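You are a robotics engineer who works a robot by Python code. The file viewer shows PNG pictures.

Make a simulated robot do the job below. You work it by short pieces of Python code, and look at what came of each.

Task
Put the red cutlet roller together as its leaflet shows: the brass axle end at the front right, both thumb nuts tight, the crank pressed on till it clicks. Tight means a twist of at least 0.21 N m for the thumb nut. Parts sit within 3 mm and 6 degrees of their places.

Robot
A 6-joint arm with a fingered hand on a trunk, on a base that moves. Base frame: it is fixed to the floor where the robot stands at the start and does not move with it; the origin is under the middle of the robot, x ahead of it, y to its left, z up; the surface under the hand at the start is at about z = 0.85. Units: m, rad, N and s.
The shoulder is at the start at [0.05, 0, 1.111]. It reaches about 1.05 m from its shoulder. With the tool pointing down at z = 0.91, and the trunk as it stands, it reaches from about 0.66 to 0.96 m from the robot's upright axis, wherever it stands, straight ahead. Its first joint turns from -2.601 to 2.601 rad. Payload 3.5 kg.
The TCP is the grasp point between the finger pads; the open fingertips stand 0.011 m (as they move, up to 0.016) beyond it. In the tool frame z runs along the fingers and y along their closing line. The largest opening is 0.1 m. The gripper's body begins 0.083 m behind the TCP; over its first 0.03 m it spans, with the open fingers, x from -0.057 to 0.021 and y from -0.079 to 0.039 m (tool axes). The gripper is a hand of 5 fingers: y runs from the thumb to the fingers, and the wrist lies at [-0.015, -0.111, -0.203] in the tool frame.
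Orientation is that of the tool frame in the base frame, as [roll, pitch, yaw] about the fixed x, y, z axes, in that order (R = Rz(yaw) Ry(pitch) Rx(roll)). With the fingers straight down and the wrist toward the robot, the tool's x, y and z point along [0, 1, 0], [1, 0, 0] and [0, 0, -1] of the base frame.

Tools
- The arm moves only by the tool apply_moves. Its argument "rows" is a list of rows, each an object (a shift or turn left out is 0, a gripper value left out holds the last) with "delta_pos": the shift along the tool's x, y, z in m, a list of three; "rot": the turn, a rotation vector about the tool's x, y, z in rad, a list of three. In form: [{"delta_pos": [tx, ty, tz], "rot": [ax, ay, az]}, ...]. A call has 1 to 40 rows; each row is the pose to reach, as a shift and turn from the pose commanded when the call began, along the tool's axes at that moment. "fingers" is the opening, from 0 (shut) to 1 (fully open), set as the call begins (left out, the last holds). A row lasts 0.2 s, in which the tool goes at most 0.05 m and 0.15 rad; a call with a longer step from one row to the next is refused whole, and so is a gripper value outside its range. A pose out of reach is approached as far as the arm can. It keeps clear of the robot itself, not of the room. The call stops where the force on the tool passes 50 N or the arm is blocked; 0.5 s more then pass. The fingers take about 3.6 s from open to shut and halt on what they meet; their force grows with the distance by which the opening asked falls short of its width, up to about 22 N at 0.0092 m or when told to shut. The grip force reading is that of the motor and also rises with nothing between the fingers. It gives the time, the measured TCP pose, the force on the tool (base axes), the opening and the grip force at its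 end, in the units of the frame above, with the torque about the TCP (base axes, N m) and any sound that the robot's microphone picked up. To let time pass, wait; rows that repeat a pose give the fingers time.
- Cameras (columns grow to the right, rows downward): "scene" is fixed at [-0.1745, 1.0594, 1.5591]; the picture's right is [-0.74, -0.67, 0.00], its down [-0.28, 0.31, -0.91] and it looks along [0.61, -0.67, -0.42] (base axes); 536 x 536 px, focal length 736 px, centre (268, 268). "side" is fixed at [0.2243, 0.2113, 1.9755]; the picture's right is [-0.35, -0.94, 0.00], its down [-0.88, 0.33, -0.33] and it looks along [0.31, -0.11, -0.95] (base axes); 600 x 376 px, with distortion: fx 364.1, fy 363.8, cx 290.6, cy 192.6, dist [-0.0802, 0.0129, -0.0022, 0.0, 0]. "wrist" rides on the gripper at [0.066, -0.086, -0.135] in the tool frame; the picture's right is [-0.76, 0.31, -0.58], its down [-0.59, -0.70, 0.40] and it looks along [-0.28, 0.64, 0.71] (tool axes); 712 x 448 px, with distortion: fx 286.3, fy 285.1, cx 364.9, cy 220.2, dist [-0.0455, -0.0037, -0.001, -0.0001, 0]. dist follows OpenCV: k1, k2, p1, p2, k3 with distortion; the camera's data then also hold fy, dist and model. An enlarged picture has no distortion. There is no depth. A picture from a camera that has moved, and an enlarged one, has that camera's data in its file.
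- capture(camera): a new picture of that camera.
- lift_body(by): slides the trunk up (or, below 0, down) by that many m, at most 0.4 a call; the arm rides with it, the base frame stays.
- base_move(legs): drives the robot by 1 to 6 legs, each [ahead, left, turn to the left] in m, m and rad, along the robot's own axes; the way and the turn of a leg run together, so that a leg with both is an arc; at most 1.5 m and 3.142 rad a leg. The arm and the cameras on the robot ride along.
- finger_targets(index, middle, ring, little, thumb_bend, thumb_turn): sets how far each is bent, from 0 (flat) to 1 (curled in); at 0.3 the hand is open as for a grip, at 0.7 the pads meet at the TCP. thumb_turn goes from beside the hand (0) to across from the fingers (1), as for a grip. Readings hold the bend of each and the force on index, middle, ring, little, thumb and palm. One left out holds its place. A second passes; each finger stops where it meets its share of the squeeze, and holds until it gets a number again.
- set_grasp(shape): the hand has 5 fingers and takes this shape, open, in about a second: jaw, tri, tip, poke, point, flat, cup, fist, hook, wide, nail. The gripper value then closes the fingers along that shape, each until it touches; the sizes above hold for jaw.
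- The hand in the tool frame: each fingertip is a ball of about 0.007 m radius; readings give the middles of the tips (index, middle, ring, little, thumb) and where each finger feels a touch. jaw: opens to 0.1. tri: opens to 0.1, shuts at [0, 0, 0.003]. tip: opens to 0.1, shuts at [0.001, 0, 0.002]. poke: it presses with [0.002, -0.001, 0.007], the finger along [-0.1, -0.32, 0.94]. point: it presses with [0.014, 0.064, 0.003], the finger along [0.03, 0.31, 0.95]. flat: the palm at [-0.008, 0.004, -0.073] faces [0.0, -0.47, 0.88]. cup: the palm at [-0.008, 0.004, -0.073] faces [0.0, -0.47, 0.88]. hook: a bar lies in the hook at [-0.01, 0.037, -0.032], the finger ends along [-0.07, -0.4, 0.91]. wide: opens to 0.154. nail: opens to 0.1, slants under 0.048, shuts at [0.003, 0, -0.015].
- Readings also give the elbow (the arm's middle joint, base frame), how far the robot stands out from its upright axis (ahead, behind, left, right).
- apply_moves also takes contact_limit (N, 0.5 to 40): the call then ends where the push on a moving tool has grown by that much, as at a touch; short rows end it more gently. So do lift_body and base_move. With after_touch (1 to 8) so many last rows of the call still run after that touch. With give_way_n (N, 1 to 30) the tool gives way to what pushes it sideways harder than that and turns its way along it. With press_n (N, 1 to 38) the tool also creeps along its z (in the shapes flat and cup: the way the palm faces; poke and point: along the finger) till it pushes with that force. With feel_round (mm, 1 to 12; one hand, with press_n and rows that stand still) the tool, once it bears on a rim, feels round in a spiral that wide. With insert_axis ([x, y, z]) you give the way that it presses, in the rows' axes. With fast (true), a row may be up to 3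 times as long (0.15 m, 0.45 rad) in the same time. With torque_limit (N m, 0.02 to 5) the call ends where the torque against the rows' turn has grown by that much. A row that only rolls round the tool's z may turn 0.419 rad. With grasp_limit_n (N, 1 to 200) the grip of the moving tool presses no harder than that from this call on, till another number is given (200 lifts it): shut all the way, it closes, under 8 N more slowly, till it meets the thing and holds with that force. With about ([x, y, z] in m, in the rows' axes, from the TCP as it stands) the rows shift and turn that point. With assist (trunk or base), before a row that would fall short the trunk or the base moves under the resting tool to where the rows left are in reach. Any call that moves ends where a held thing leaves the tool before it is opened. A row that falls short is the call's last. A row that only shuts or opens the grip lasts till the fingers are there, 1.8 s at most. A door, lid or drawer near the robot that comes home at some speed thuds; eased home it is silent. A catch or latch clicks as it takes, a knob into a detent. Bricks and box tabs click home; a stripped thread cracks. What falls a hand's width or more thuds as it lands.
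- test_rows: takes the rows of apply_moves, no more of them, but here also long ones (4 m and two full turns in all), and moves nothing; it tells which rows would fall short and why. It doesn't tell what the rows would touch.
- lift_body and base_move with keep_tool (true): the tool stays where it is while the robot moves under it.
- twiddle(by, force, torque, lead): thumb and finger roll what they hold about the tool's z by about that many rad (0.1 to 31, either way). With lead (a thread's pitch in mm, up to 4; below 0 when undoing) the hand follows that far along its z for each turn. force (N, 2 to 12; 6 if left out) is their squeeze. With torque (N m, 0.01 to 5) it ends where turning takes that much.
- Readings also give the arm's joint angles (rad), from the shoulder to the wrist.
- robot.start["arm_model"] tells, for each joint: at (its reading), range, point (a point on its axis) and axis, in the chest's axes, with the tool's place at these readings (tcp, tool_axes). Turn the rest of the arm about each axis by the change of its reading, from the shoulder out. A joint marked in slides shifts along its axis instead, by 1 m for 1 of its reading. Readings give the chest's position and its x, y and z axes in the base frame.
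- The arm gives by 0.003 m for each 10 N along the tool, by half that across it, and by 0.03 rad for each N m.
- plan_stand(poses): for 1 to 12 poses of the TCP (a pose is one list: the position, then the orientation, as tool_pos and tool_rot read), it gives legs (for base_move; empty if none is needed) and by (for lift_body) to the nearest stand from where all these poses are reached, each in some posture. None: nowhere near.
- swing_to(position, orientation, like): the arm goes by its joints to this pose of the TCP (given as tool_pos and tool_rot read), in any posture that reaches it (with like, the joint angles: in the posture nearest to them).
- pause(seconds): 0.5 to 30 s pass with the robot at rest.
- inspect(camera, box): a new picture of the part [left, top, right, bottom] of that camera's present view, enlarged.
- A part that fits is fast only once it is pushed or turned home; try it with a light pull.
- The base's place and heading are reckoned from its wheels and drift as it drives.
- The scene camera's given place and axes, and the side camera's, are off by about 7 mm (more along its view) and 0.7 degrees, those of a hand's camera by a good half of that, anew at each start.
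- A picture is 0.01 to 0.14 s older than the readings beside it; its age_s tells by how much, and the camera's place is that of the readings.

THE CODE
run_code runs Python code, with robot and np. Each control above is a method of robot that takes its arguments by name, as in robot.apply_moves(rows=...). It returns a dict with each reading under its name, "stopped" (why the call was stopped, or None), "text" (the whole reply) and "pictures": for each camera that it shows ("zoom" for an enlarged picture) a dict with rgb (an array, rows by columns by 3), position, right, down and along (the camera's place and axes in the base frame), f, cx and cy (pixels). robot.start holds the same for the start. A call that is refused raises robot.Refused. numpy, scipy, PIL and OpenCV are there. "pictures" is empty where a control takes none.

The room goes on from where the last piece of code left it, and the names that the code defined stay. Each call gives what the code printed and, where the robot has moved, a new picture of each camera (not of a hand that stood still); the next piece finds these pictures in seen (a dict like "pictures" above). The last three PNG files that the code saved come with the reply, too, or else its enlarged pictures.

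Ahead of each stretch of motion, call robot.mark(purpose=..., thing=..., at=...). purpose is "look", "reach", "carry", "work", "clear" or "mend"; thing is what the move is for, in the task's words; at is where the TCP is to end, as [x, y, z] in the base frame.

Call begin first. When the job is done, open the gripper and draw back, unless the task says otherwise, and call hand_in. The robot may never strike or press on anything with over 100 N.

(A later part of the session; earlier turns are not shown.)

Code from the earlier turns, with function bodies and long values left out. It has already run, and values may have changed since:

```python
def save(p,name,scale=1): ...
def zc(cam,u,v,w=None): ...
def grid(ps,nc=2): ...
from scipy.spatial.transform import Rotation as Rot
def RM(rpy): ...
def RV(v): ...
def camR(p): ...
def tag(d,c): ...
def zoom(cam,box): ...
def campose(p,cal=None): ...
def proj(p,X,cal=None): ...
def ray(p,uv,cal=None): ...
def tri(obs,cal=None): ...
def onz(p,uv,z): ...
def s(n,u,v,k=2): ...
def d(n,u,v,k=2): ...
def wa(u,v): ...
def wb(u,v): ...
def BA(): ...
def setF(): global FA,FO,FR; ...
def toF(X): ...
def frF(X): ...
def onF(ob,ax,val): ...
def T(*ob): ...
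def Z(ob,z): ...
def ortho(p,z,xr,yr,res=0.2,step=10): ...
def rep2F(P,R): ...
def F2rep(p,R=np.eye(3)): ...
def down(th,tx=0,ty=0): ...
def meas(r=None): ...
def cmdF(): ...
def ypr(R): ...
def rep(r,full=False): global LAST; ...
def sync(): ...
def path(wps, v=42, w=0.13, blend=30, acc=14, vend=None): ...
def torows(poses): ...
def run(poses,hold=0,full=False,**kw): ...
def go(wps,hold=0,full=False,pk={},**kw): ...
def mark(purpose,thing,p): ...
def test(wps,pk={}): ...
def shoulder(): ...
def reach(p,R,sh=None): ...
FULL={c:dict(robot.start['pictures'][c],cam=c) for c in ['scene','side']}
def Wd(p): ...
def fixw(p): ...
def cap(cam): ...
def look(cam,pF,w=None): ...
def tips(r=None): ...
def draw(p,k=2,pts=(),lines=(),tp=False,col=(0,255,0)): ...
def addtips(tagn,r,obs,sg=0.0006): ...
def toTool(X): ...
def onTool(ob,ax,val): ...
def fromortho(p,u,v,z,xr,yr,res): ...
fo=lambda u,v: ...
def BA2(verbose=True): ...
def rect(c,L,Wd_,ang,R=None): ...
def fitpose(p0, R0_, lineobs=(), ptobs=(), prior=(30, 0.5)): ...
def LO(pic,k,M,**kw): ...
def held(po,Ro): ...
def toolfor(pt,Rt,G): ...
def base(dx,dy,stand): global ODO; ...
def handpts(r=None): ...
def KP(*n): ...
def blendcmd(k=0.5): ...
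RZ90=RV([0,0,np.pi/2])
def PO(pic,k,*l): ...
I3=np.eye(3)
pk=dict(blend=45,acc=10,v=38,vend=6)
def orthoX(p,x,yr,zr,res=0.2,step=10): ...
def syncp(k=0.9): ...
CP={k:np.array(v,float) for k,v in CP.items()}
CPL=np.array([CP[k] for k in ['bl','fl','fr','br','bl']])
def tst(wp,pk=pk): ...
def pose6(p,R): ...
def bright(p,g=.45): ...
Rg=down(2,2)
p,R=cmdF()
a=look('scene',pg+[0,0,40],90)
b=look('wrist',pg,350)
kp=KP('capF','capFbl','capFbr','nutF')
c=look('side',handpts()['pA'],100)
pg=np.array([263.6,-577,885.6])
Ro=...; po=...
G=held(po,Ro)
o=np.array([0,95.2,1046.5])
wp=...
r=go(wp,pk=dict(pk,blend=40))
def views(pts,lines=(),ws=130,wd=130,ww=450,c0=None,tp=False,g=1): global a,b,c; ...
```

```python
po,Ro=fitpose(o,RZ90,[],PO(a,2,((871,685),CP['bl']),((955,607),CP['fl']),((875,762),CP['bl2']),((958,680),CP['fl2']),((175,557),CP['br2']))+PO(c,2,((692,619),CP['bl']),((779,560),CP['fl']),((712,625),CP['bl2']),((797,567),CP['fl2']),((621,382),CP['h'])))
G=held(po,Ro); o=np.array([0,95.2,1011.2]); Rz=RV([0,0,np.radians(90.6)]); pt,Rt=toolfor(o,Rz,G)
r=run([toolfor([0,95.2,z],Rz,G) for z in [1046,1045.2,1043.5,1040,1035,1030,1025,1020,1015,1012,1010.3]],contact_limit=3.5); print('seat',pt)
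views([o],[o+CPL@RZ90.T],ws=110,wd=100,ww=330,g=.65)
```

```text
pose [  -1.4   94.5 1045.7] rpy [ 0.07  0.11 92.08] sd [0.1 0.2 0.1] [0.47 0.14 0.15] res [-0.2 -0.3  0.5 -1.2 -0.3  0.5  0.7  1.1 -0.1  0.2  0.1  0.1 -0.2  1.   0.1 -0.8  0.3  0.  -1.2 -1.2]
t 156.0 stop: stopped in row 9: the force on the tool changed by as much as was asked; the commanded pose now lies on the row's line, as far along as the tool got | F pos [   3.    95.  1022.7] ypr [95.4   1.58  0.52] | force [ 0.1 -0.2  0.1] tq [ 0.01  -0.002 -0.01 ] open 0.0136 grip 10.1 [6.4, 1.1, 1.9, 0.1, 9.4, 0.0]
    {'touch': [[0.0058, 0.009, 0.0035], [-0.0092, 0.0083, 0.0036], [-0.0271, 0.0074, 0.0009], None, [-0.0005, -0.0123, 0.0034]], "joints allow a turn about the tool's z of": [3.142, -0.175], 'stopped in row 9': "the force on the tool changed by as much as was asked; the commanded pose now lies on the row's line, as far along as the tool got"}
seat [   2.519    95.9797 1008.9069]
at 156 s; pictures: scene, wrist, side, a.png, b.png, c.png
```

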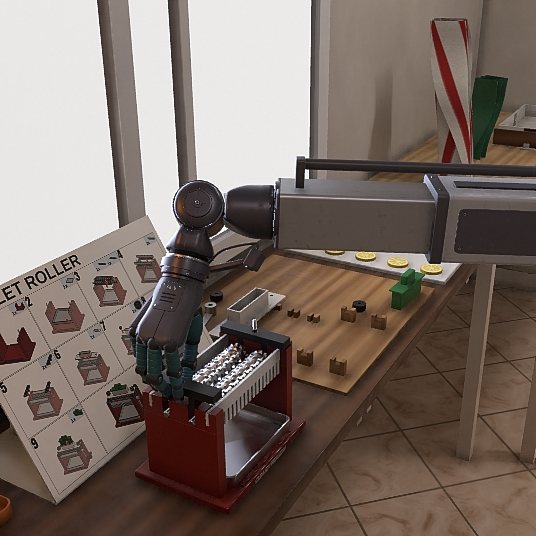

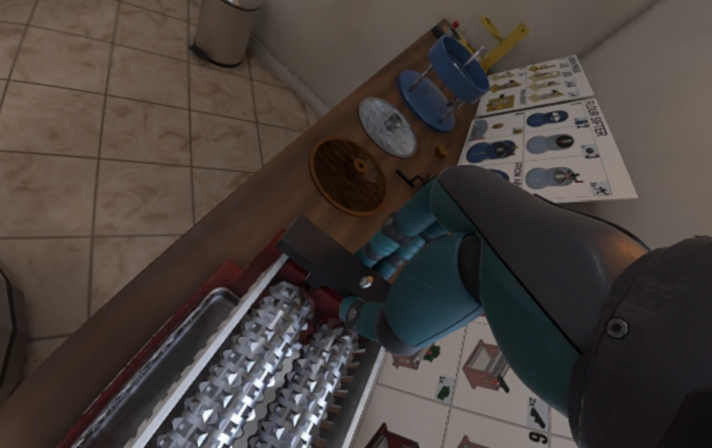

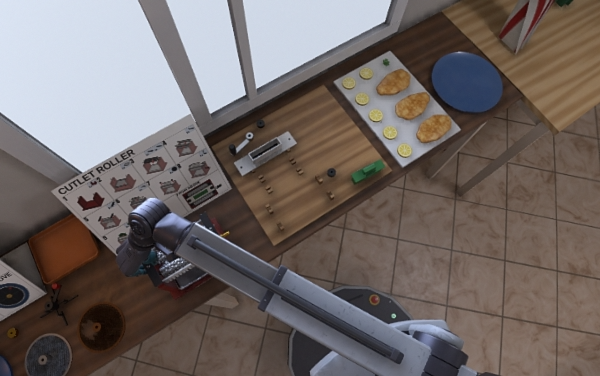

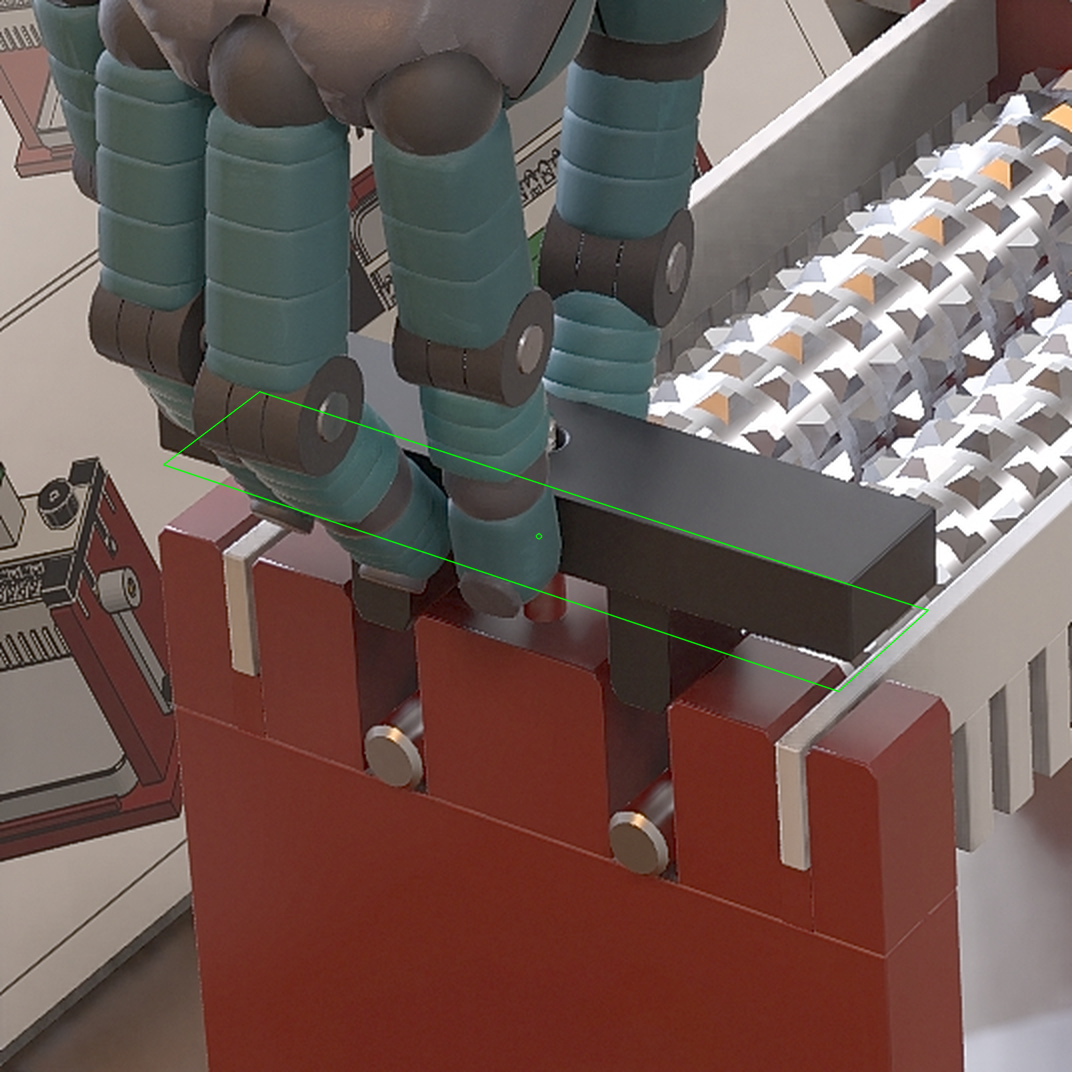

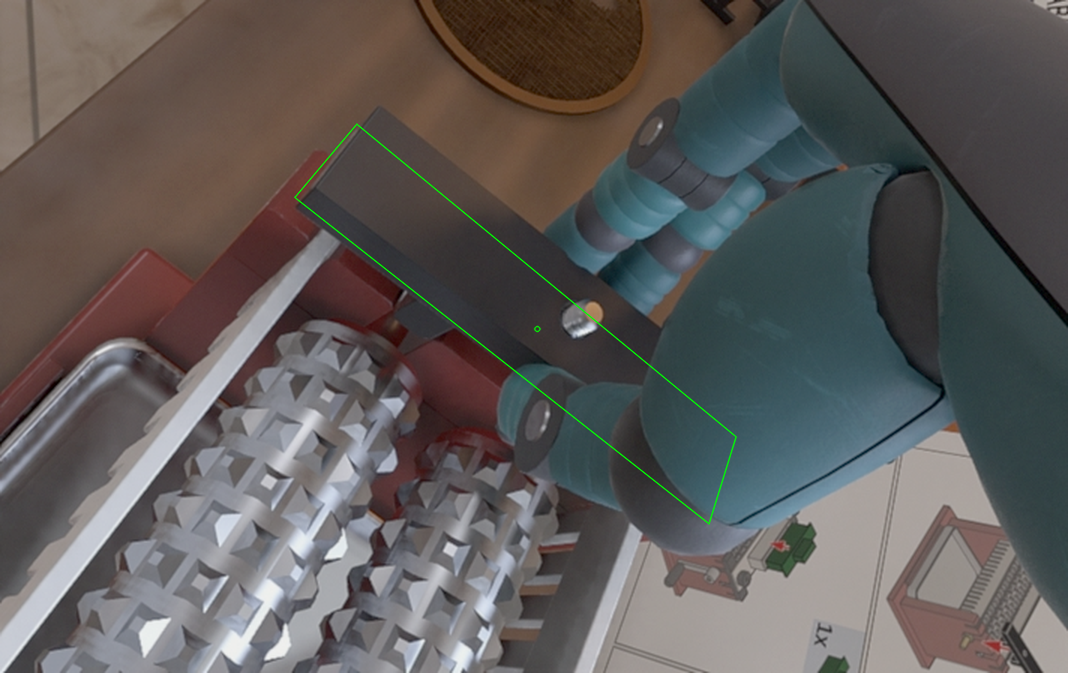

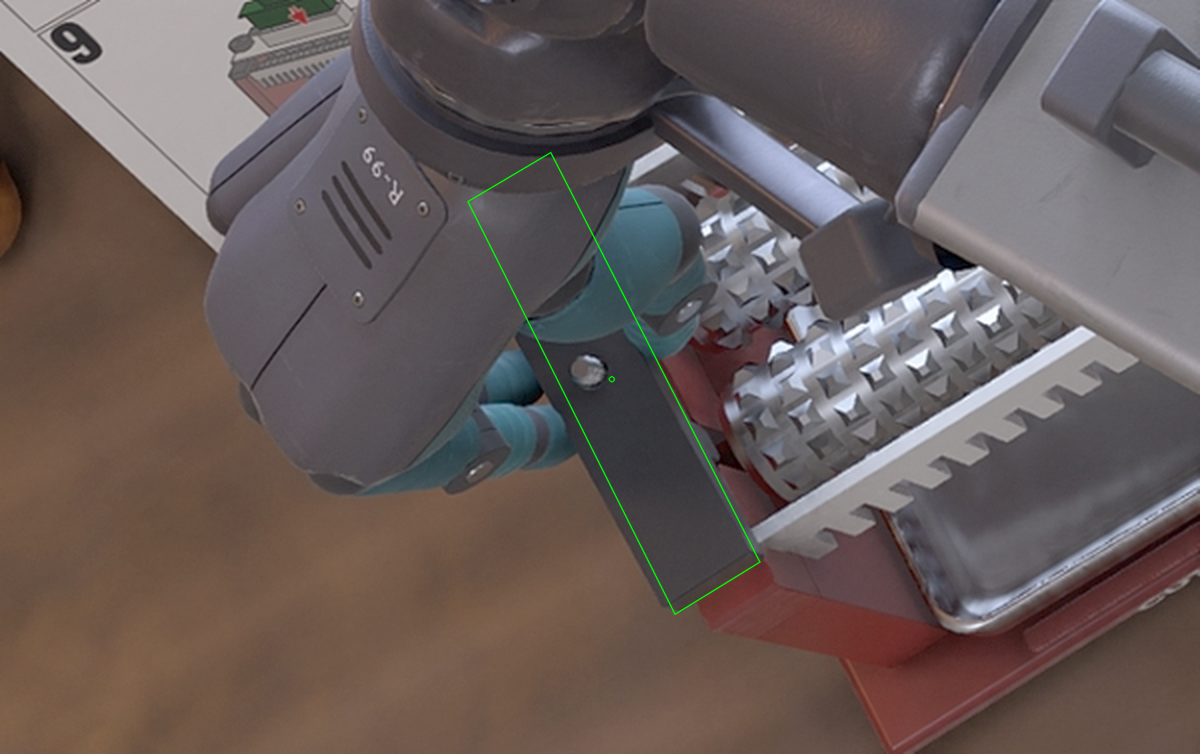

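```python
print(cmdF()); print(meas()); print(G)
print(CP)
```

```text
(array([   3.0362,   95.0167, 1022.7   ]), array([[-0.9955, -0.0941, -0.0064],
       [-0.0939,  0.9952, -0.0283],
       [ 0.009 , -0.0276, -0.9996]]))
(array([   3.0362,   95.0167, 1022.7   ]), array([[-0.9955, -0.0941, -0.0064],
       [-0.0939,  0.9952, -0.0283],
       [ 0.009 , -0.0276, -0.9996]]))
(array([ 2.6087, -0.6153, -2.2423]), array([[-0.0769,  0.9969,  0.0137],
       [ 0.9967,  0.0772, -0.0261],
       [-0.027 ,  0.0117, -0.9996]]))
{'bl': array([10.7, 56. ,  0. ]), 'fl': array([-10.7,  56. ,   0. ]), 'br': array([ 10.7, -56. ,   0. ]), 'fr': array([-10.7, -56. ,   0. ]), 'h': array([0., 0., 0.]), 'bl2': array([ 10.7,  56. , -12. ]), 'fl2': array([-10.7,  56. , -12. ]), 'fr2': array([-10.7, -56. , -12. ]), 'br2': array([ 10.7, -56. , -12. ])}
at 156 s; pictures: none, as the robot has not moved
```

```python
p,R=cmdF(); pc=p+R@G[0]; Rc=R@G[1]; print(pc,ypr(Rc), Rot.from_matrix(Rc).as_euler('xyz',True)); print(Rz, o)
FULL['scene']=cap('scene'); FULL['side']=cap('side')
print(CPL)
views([pc+Rc@v for v in CP.values()],[],ws=110,wd=90,ww=400,c0=pc)
```

```text
[   0.5114   94.2229 1024.9818] [-179.0227    0.0003 -179.9327] [-0.2761  0.0667 90.977 ]
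[[-0.0105 -0.9999  0.    ]
 [ 0.9999 -0.0105  0.    ]
 [ 0.      0.      1.    ]] [   0.    95.2 1011.2]
[[ 10.7  56.    0. ]
 [-10.7  56.    0. ]
 [-10.7 -56.    0. ]
 [ 10.7 -56.    0. ]
 [ 10.7  56.    0. ]]
at 156 s; pictures: a.png, b.png, c.png
```

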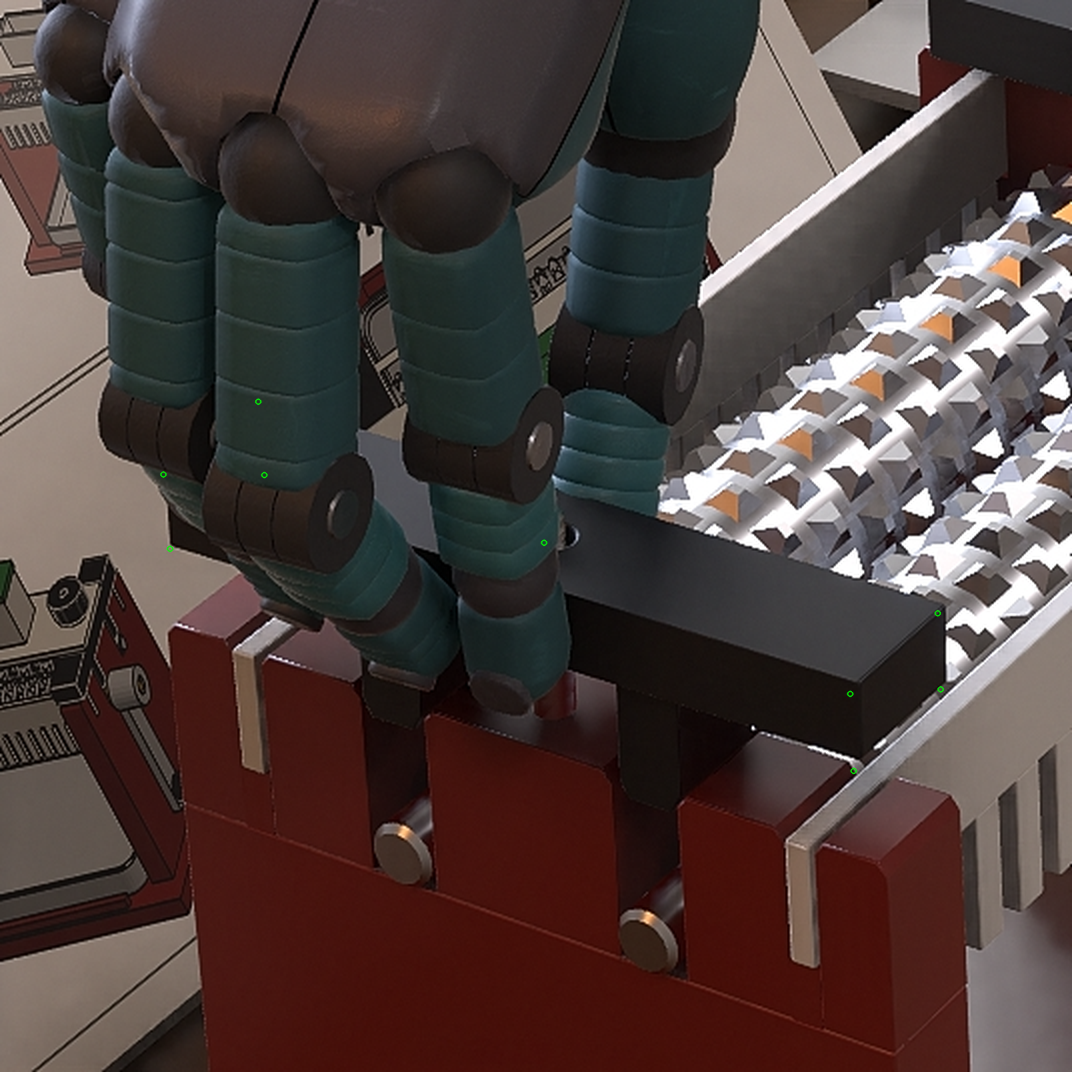

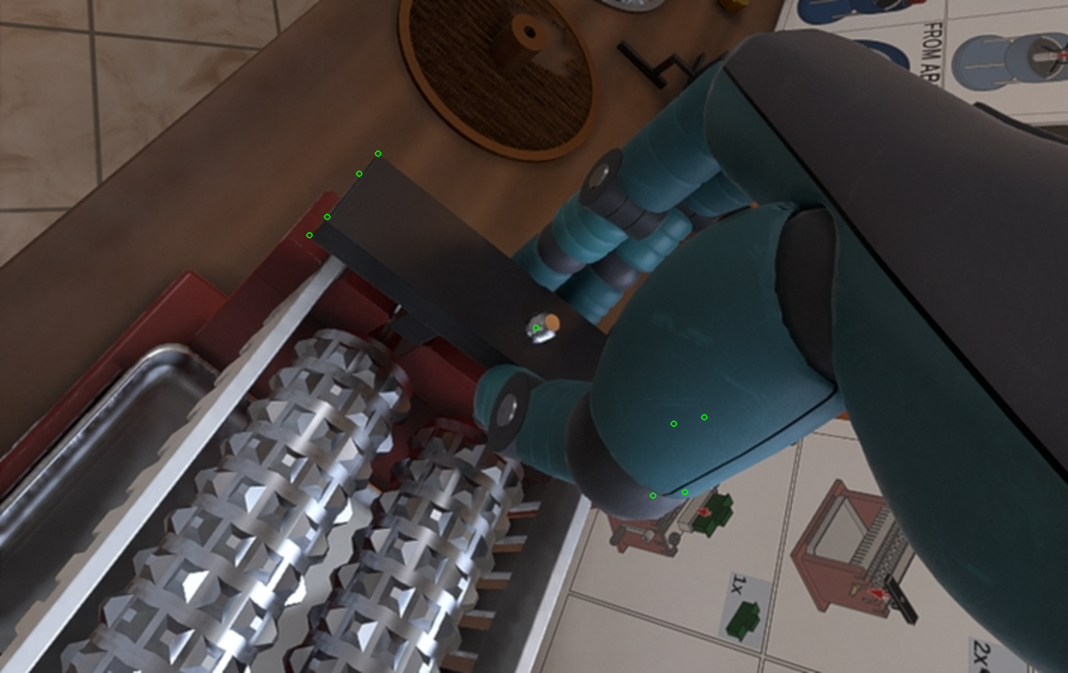

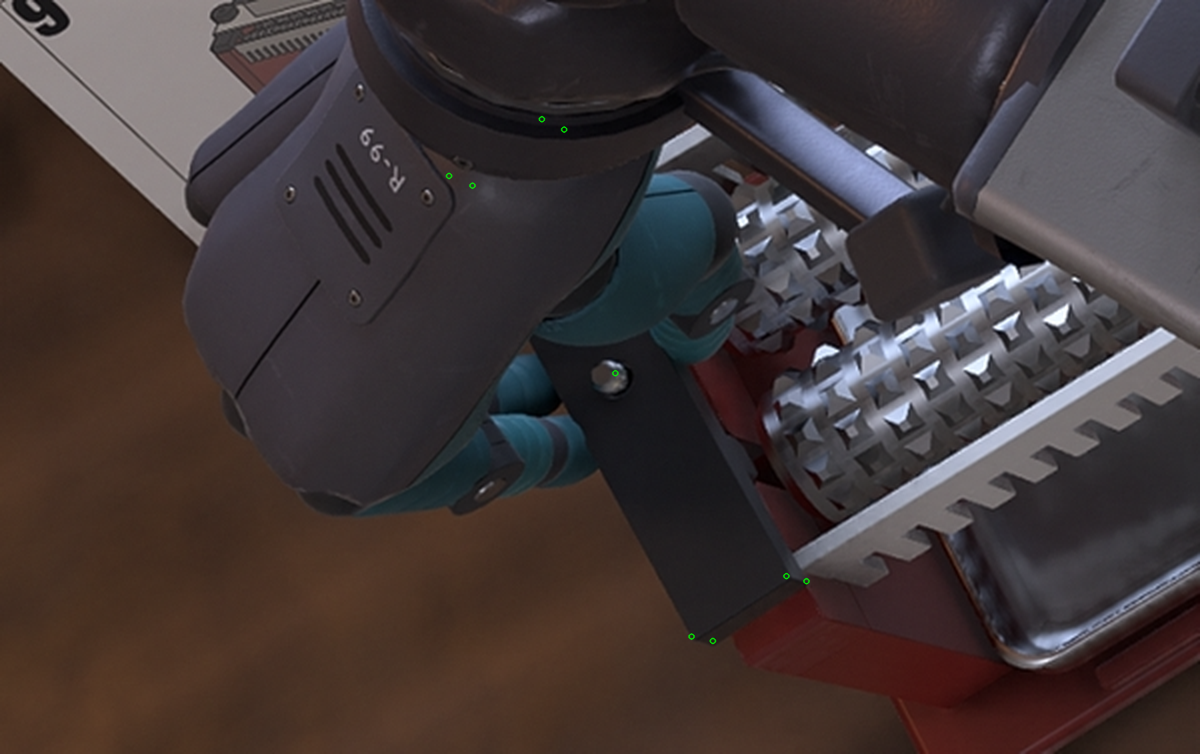

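```python
p,R=cmdF()
Rn=RV([0,0,np.radians(-1.2)])@R
mark('carry','left black cap',[3,95.2,1008.9])
poses=[(np.array([p[0],95.2,z]),Rn) for z in [1019,1015,1011.5,1009.3,1007.8]]
r=run(poses,contact_limit=5)
p,R=meas(); pc=p+R@G[0]; Rc=R@G[1]; print(pc)
views([o+RZ90@v for v in CP.values()],[],ws=110,wd=90,ww=400,c0=pc)
```

```text
t 157.9 stop: None | F pos [   2.3   96.2 1009.7] ypr [94.13  1.58  0.29] | force [ 1.3 -0.4 -1.3] tq [ 0.054 -0.032 -0.02 ] open 0.0143 grip 9.8 [7.2, 1.2, 1.9, 0.0, 9.9, 0.1]
    {'touch': [[0.0062, 0.0091, 0.0035], [-0.0093, 0.0076, 0.0042], [-0.027, 0.0075, 0.0007], None, [-0.0011, -0.0136, 0.0032]], "joints allow a turn about the tool's z of": [3.142, -0.349]}
[  -0.2787   95.468  1011.9714]
at 158 s; pictures: scene, wrist, side, a.png, b.png, c.png
```

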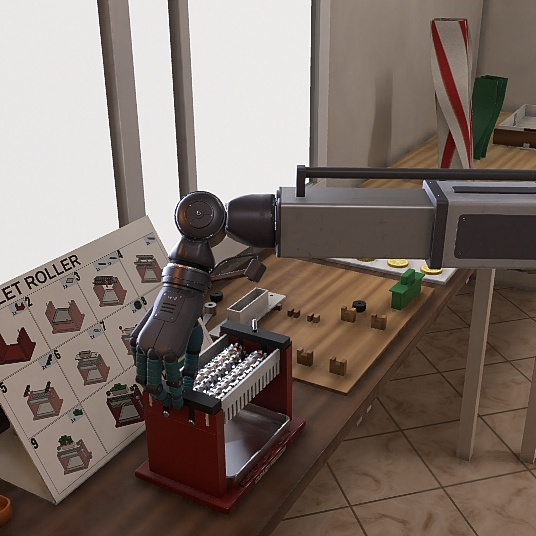

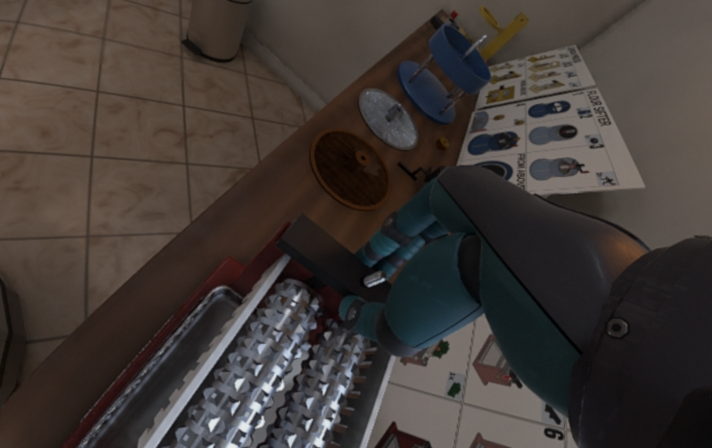

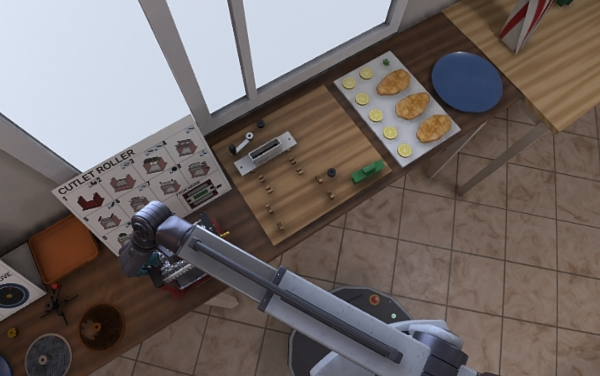

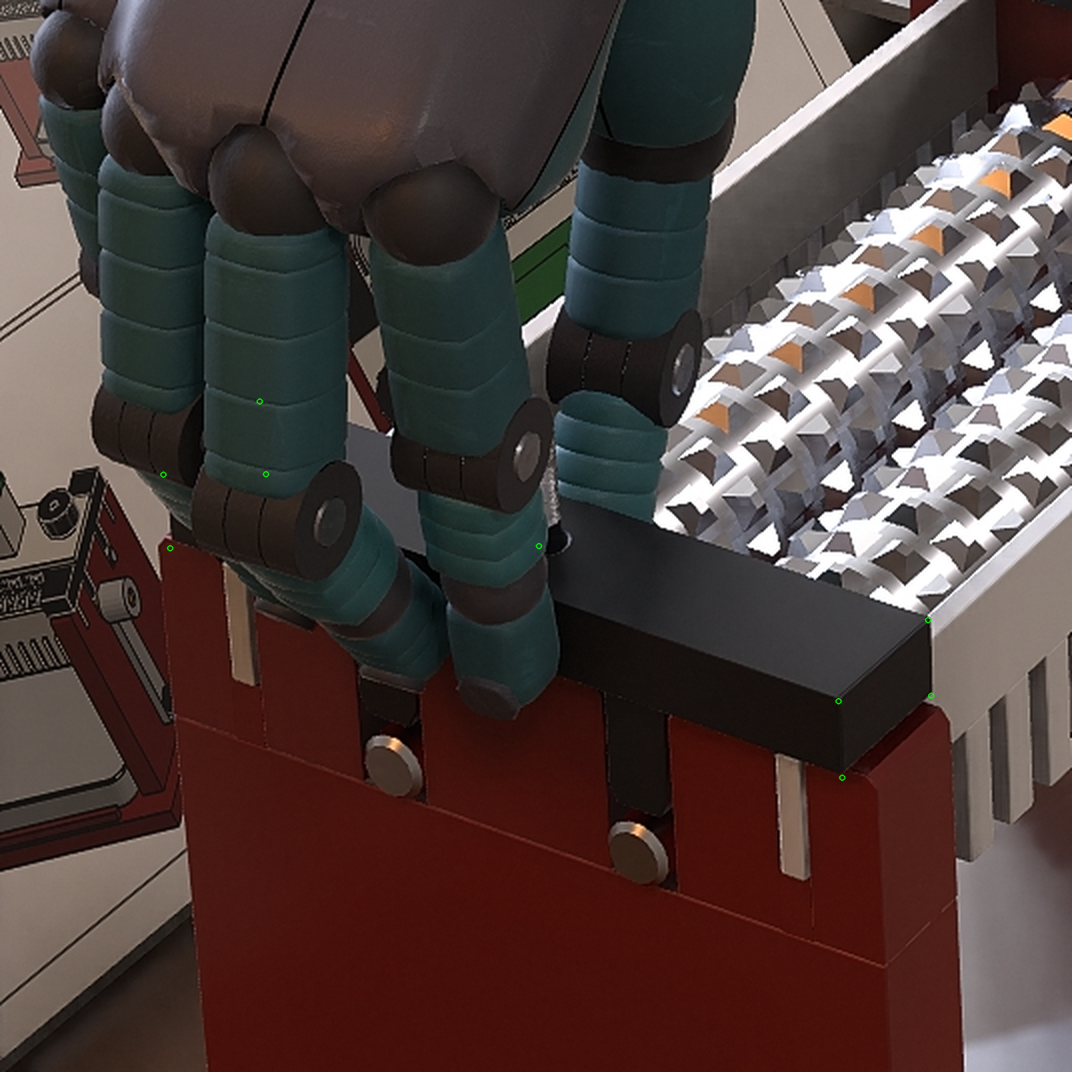

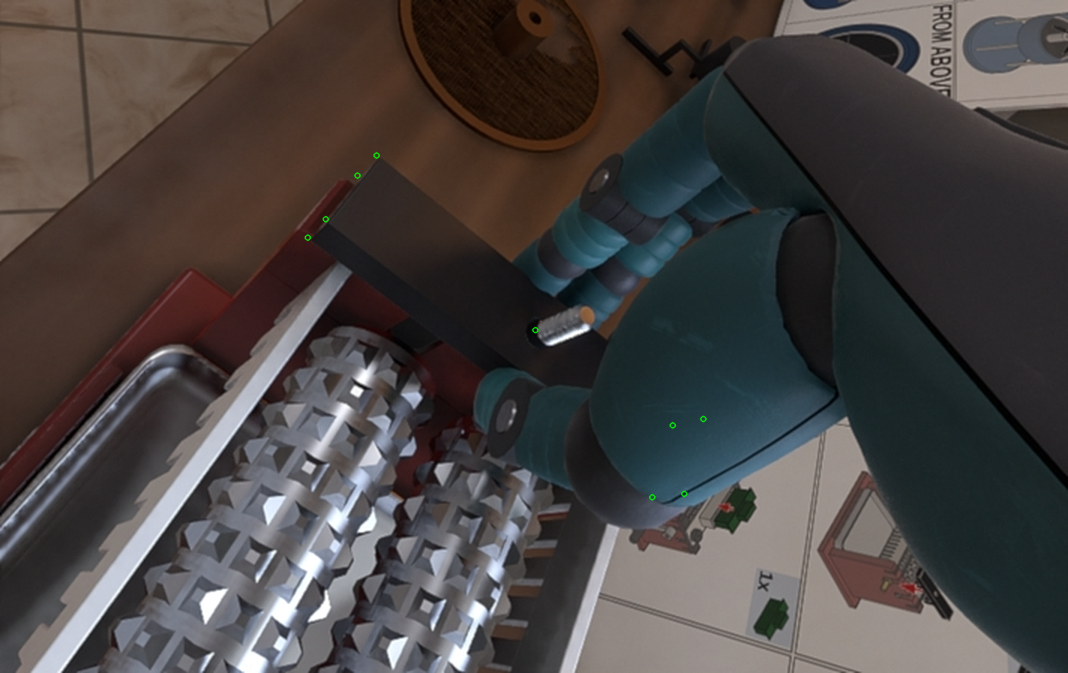

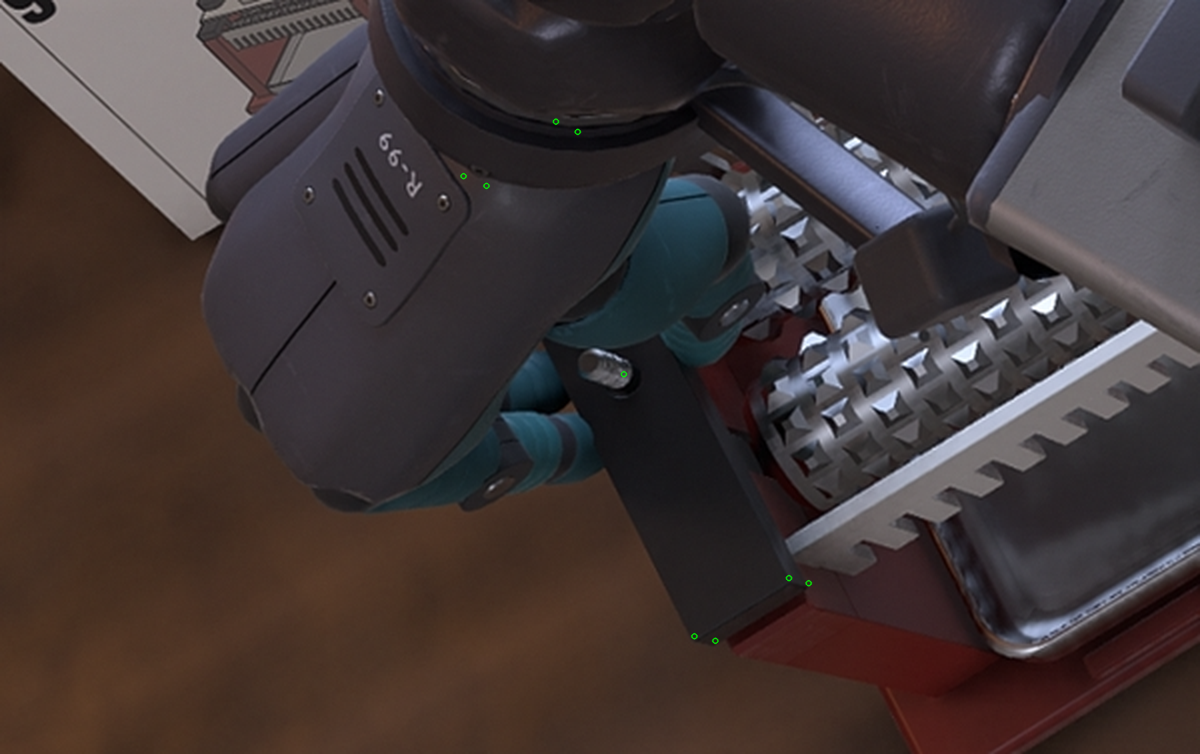

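```python
FULL['scene']=cap('scene'); FULL['side']=cap('side')
c0=np.array([180,-368,880.])
a=look('scene',c0,110); c=look('side',c0,100)
save(draw(a,2),'a.png'); save(draw(c,2),'c.png')
L=zoom('side',[50,105,250,230]); save(draw(bright(L,1.3),2),'b.png')
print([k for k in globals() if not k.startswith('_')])
```

```text
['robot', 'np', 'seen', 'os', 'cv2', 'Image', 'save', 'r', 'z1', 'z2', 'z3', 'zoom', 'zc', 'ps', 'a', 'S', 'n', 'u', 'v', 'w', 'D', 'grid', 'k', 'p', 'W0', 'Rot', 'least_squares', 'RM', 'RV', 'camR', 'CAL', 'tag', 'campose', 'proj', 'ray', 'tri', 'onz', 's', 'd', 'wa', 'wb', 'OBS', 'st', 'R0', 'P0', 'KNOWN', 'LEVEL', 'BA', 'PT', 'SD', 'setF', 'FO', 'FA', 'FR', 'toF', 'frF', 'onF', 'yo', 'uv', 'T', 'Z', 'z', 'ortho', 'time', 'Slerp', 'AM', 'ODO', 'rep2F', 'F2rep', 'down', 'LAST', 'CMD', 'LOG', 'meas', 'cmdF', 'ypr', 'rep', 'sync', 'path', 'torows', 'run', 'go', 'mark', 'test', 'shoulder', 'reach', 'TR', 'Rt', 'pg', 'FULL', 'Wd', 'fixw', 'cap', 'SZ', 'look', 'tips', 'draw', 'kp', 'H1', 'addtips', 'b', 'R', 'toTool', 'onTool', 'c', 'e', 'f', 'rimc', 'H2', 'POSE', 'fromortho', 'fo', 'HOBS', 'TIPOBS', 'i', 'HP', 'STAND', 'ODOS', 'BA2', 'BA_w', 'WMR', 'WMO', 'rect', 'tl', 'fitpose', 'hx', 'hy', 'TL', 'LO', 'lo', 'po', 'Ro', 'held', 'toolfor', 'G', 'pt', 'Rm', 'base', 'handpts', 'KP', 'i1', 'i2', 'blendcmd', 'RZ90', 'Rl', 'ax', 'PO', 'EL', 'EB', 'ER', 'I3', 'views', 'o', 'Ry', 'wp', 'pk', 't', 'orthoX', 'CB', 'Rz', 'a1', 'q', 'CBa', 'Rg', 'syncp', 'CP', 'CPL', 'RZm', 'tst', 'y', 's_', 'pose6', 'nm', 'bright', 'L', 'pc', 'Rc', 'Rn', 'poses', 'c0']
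at 158 s; pictures: a.png, c.png, b.png
```

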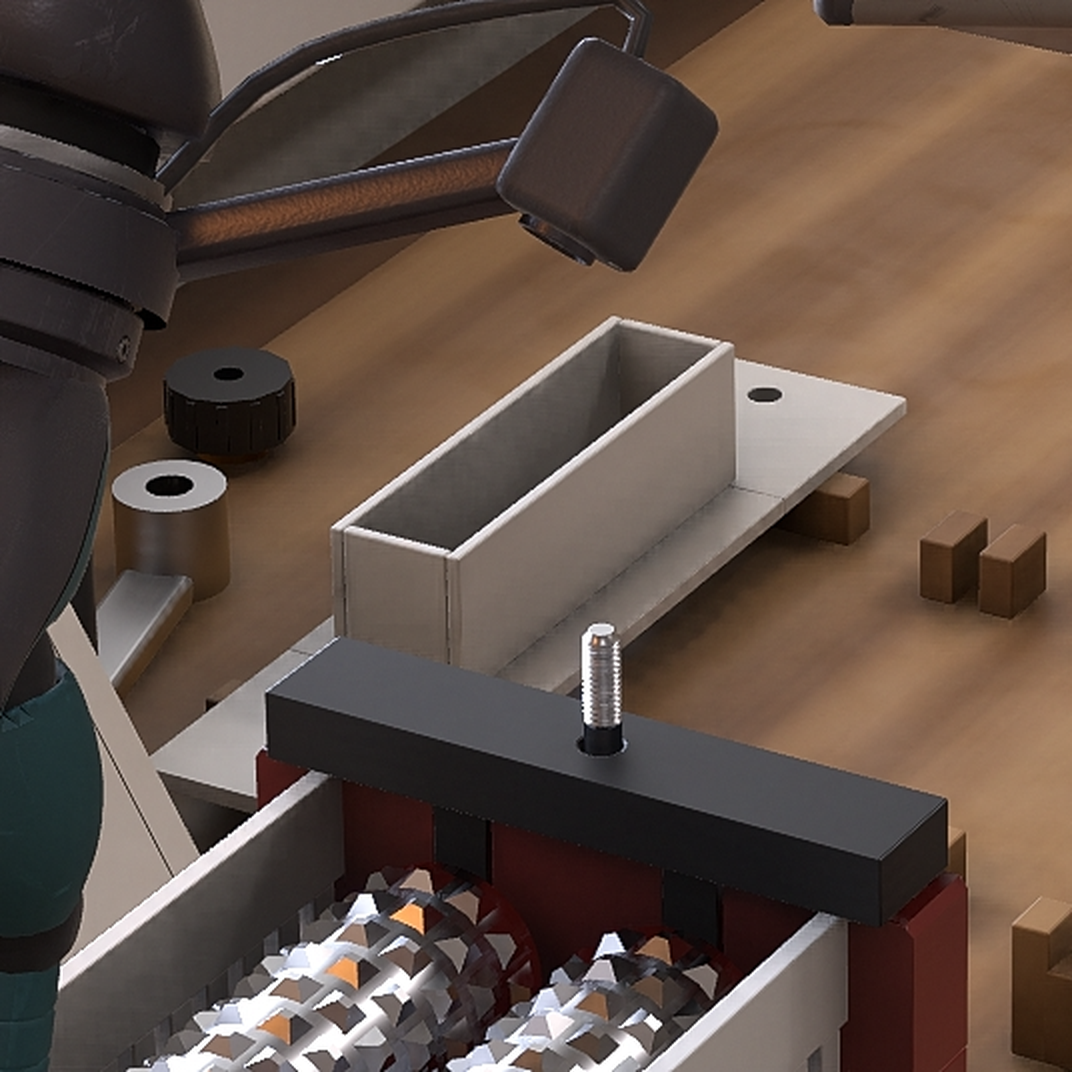

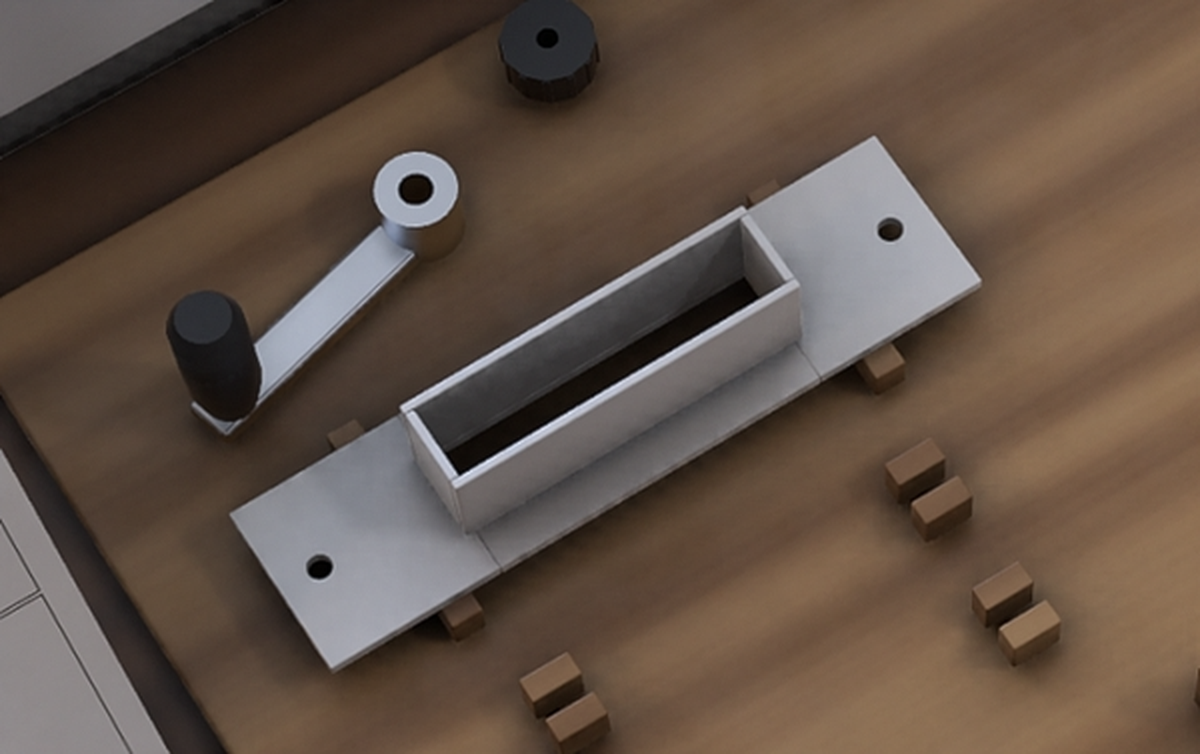

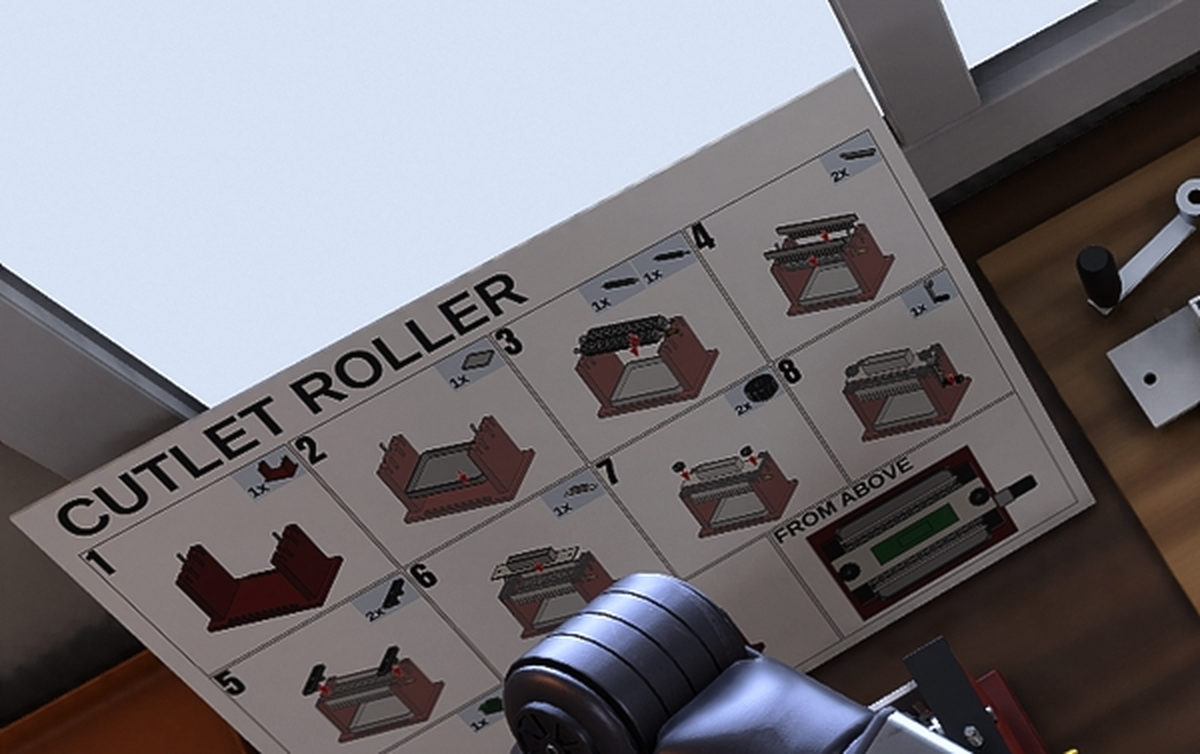

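```python
CH=dict(hl=[0,95.15,0],hr=[0,-95.15,0],bl=[27.75,108,0],fl=[-27.75,108,0],br=[27.75,-108,0],fr=[-27.75,-108,0],Bbl=[14.35,55.75,31.9],Bfl=[-14.35,55.75,31.9],Bbr=[14.35,-55.75,31.9],Bfr=[-14.35,-55.75,31.9])
CH={k:np.array(v,float) for k,v in CH.items()}
def PC(pic,k,M,**d): return PO(pic,k,*[(uv,M[n]) for n,uv in d.items()])
ob=PC(a,2,CH,hr=(765,394),fr=(906,400),Bbr=(616,317),Bfr=(734,345),Bfl=(458,560),Bbl=(331,526))+PC(c,2,CH,hl=(319,566),hr=(890,229),bl=(230,515),fl=(332,668),br=(874,136),fr=(982,283),Bbl=(400,408),Bfl=(456,488),Bbr=(743,207),Bfr=(799,284))
po,Ro=fitpose([180,-368,872.8],I3,(),ob)
yaw=Rot.from_matrix(Ro).as_euler('xyz',True)[2]
Rg=down(yaw); pg=po+Ro@np.array([0,5,22.])
print(reach(pg,Rg), reach([0,5,1014+22],down(0)), reach([0,5,1014+52],down(0)))
p,R=cmdF()
wp=[(p+[0,0,70],R),(np.array([90,-150,1085]),down(45)),(pg+[0,0,90],Rg),(pg+[0,0,45],Rg)]
tst(wp); print(len(path(wp,**pk)))
```

```text
pose [ 179.7 -367.5  873. ] rpy [ 0.12 -0.17  0.61] sd [0.2 0.1 0.2] [0.1  0.28 0.08] res [ 0.3  0.7  0.3 -0.4 -0.4  0.  -0.2 -0.1 -0.1 -0.4  1.7  0.8 -0.1  0.4  0.1  0.3 -0.7 -0.7 -0.8 -0.2  0.3 -0.2 -0.4 -1.4  0.3 -0.1 -0.5 -0.1  0.1  0.2  0.
  0.4]
(632, 44) (540, 64) (543, 67)
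every row is in reach [(663, 83), (585, 69), (623, 52), (626, 48)]
21
at 158 s; pictures: scene, wrist, side
```

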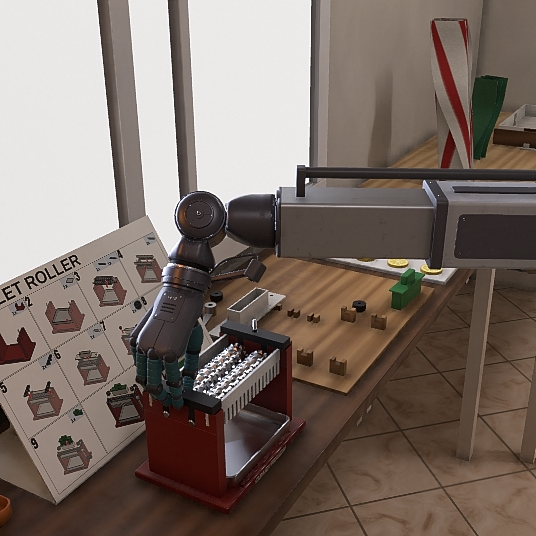

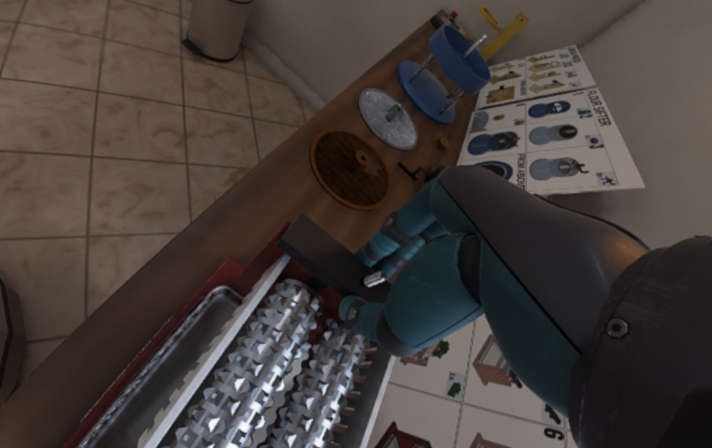

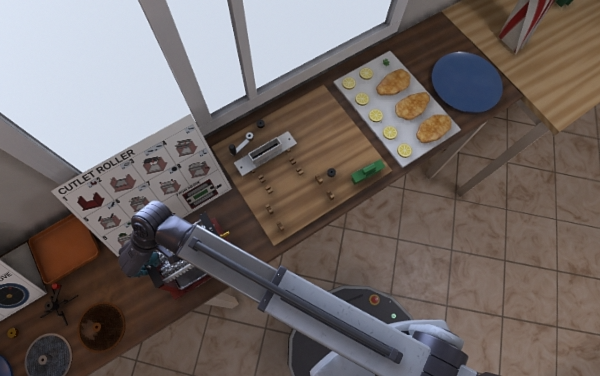

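```python
pg=po+Ro@np.array([0,1,22.]); Rg=down(yaw)
p,R=cmdF()
mark('clear','left black cap',p+[0,0,70])
r=run([(p+[0,0,1.2],R)],hold=1,fingers=35/154)
print(np.round(tips(),1))
```

```text
t 158.8 stop: None | F pos [   3.    95.6 1012. ] ypr [94.14  1.58  0.4 ] | force [ 0.3  0.3 -0.6] tq [ 0.006 -0.022  0.01 ] open 0.0202 grip 0.0 [0.2, 0.0, 0.0, 0.0, 0.1, 0.0]
    {"joints allow a turn about the tool's z of": [3.142, -0.349]}
[[  -3.6  111.1 1007.9]
 [  12.3  113.6 1007.5]
 [  29.2  112.6 1010.8]
 [  44.1  113.  1022.6]
 [   5.8   74.3 1009.4]]
at 159 s; pictures: scene, wrist, side
```

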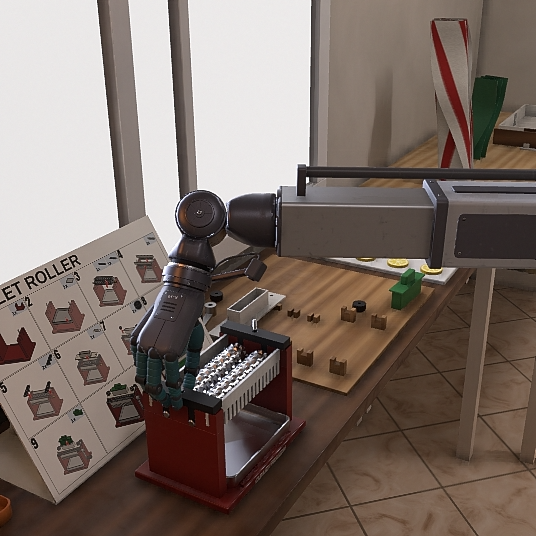

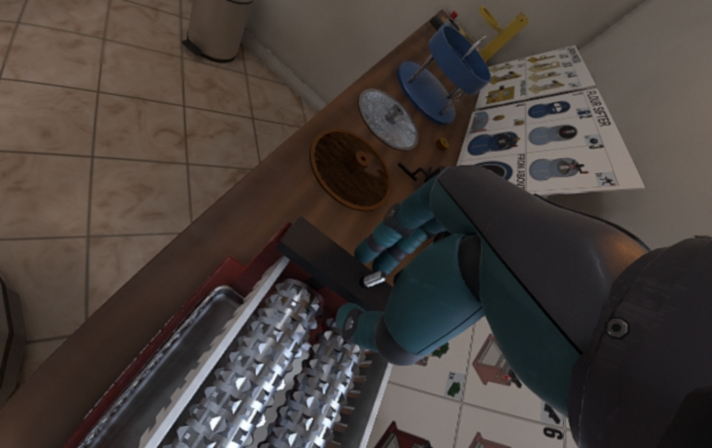

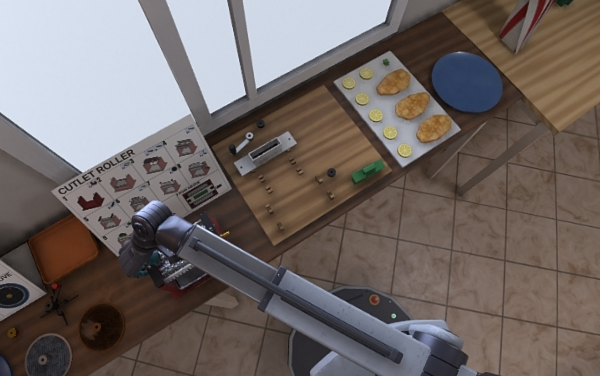

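```python
p,R=cmdF()
mark('reach','chute plate',pg)
wp=[(p+[0,1,75],R),(np.array([90,-150,1085]),down(45)),(pg+[0,0,100],Rg),(pg+[0,0,35],Rg)]
r=go(wp,pk=dict(blend=40,acc=7,v=38,vend=6),fingers=46/154)
syncp(); blendcmd(.4)
views([po+Ro@v for v in CH.values()],[],ws=130,wd=110,ww=500,tp=True)
save(draw(look('scene',[0,60,1011],150),2,[o+RZ90@v for v in CP.values()]),'c.png')
```

```text
t 164.0 stop: None | F pos [ 176.9 -366.7  931.8] ypr [ 0.55  0.21 -0.  ] | force [ 0.4 -0.4 -0.2] tq [ 0.006 -0.022  0.02 ] open 0.0446 grip 0.1 [0.1, 0.0, 0.0, 0.0, 0.1, 0.1]
    {"joints allow a turn about the tool's z of": [2.443, -2.094]}
at 164 s; pictures: scene, wrist, side, a.png, b.png, c.png
```

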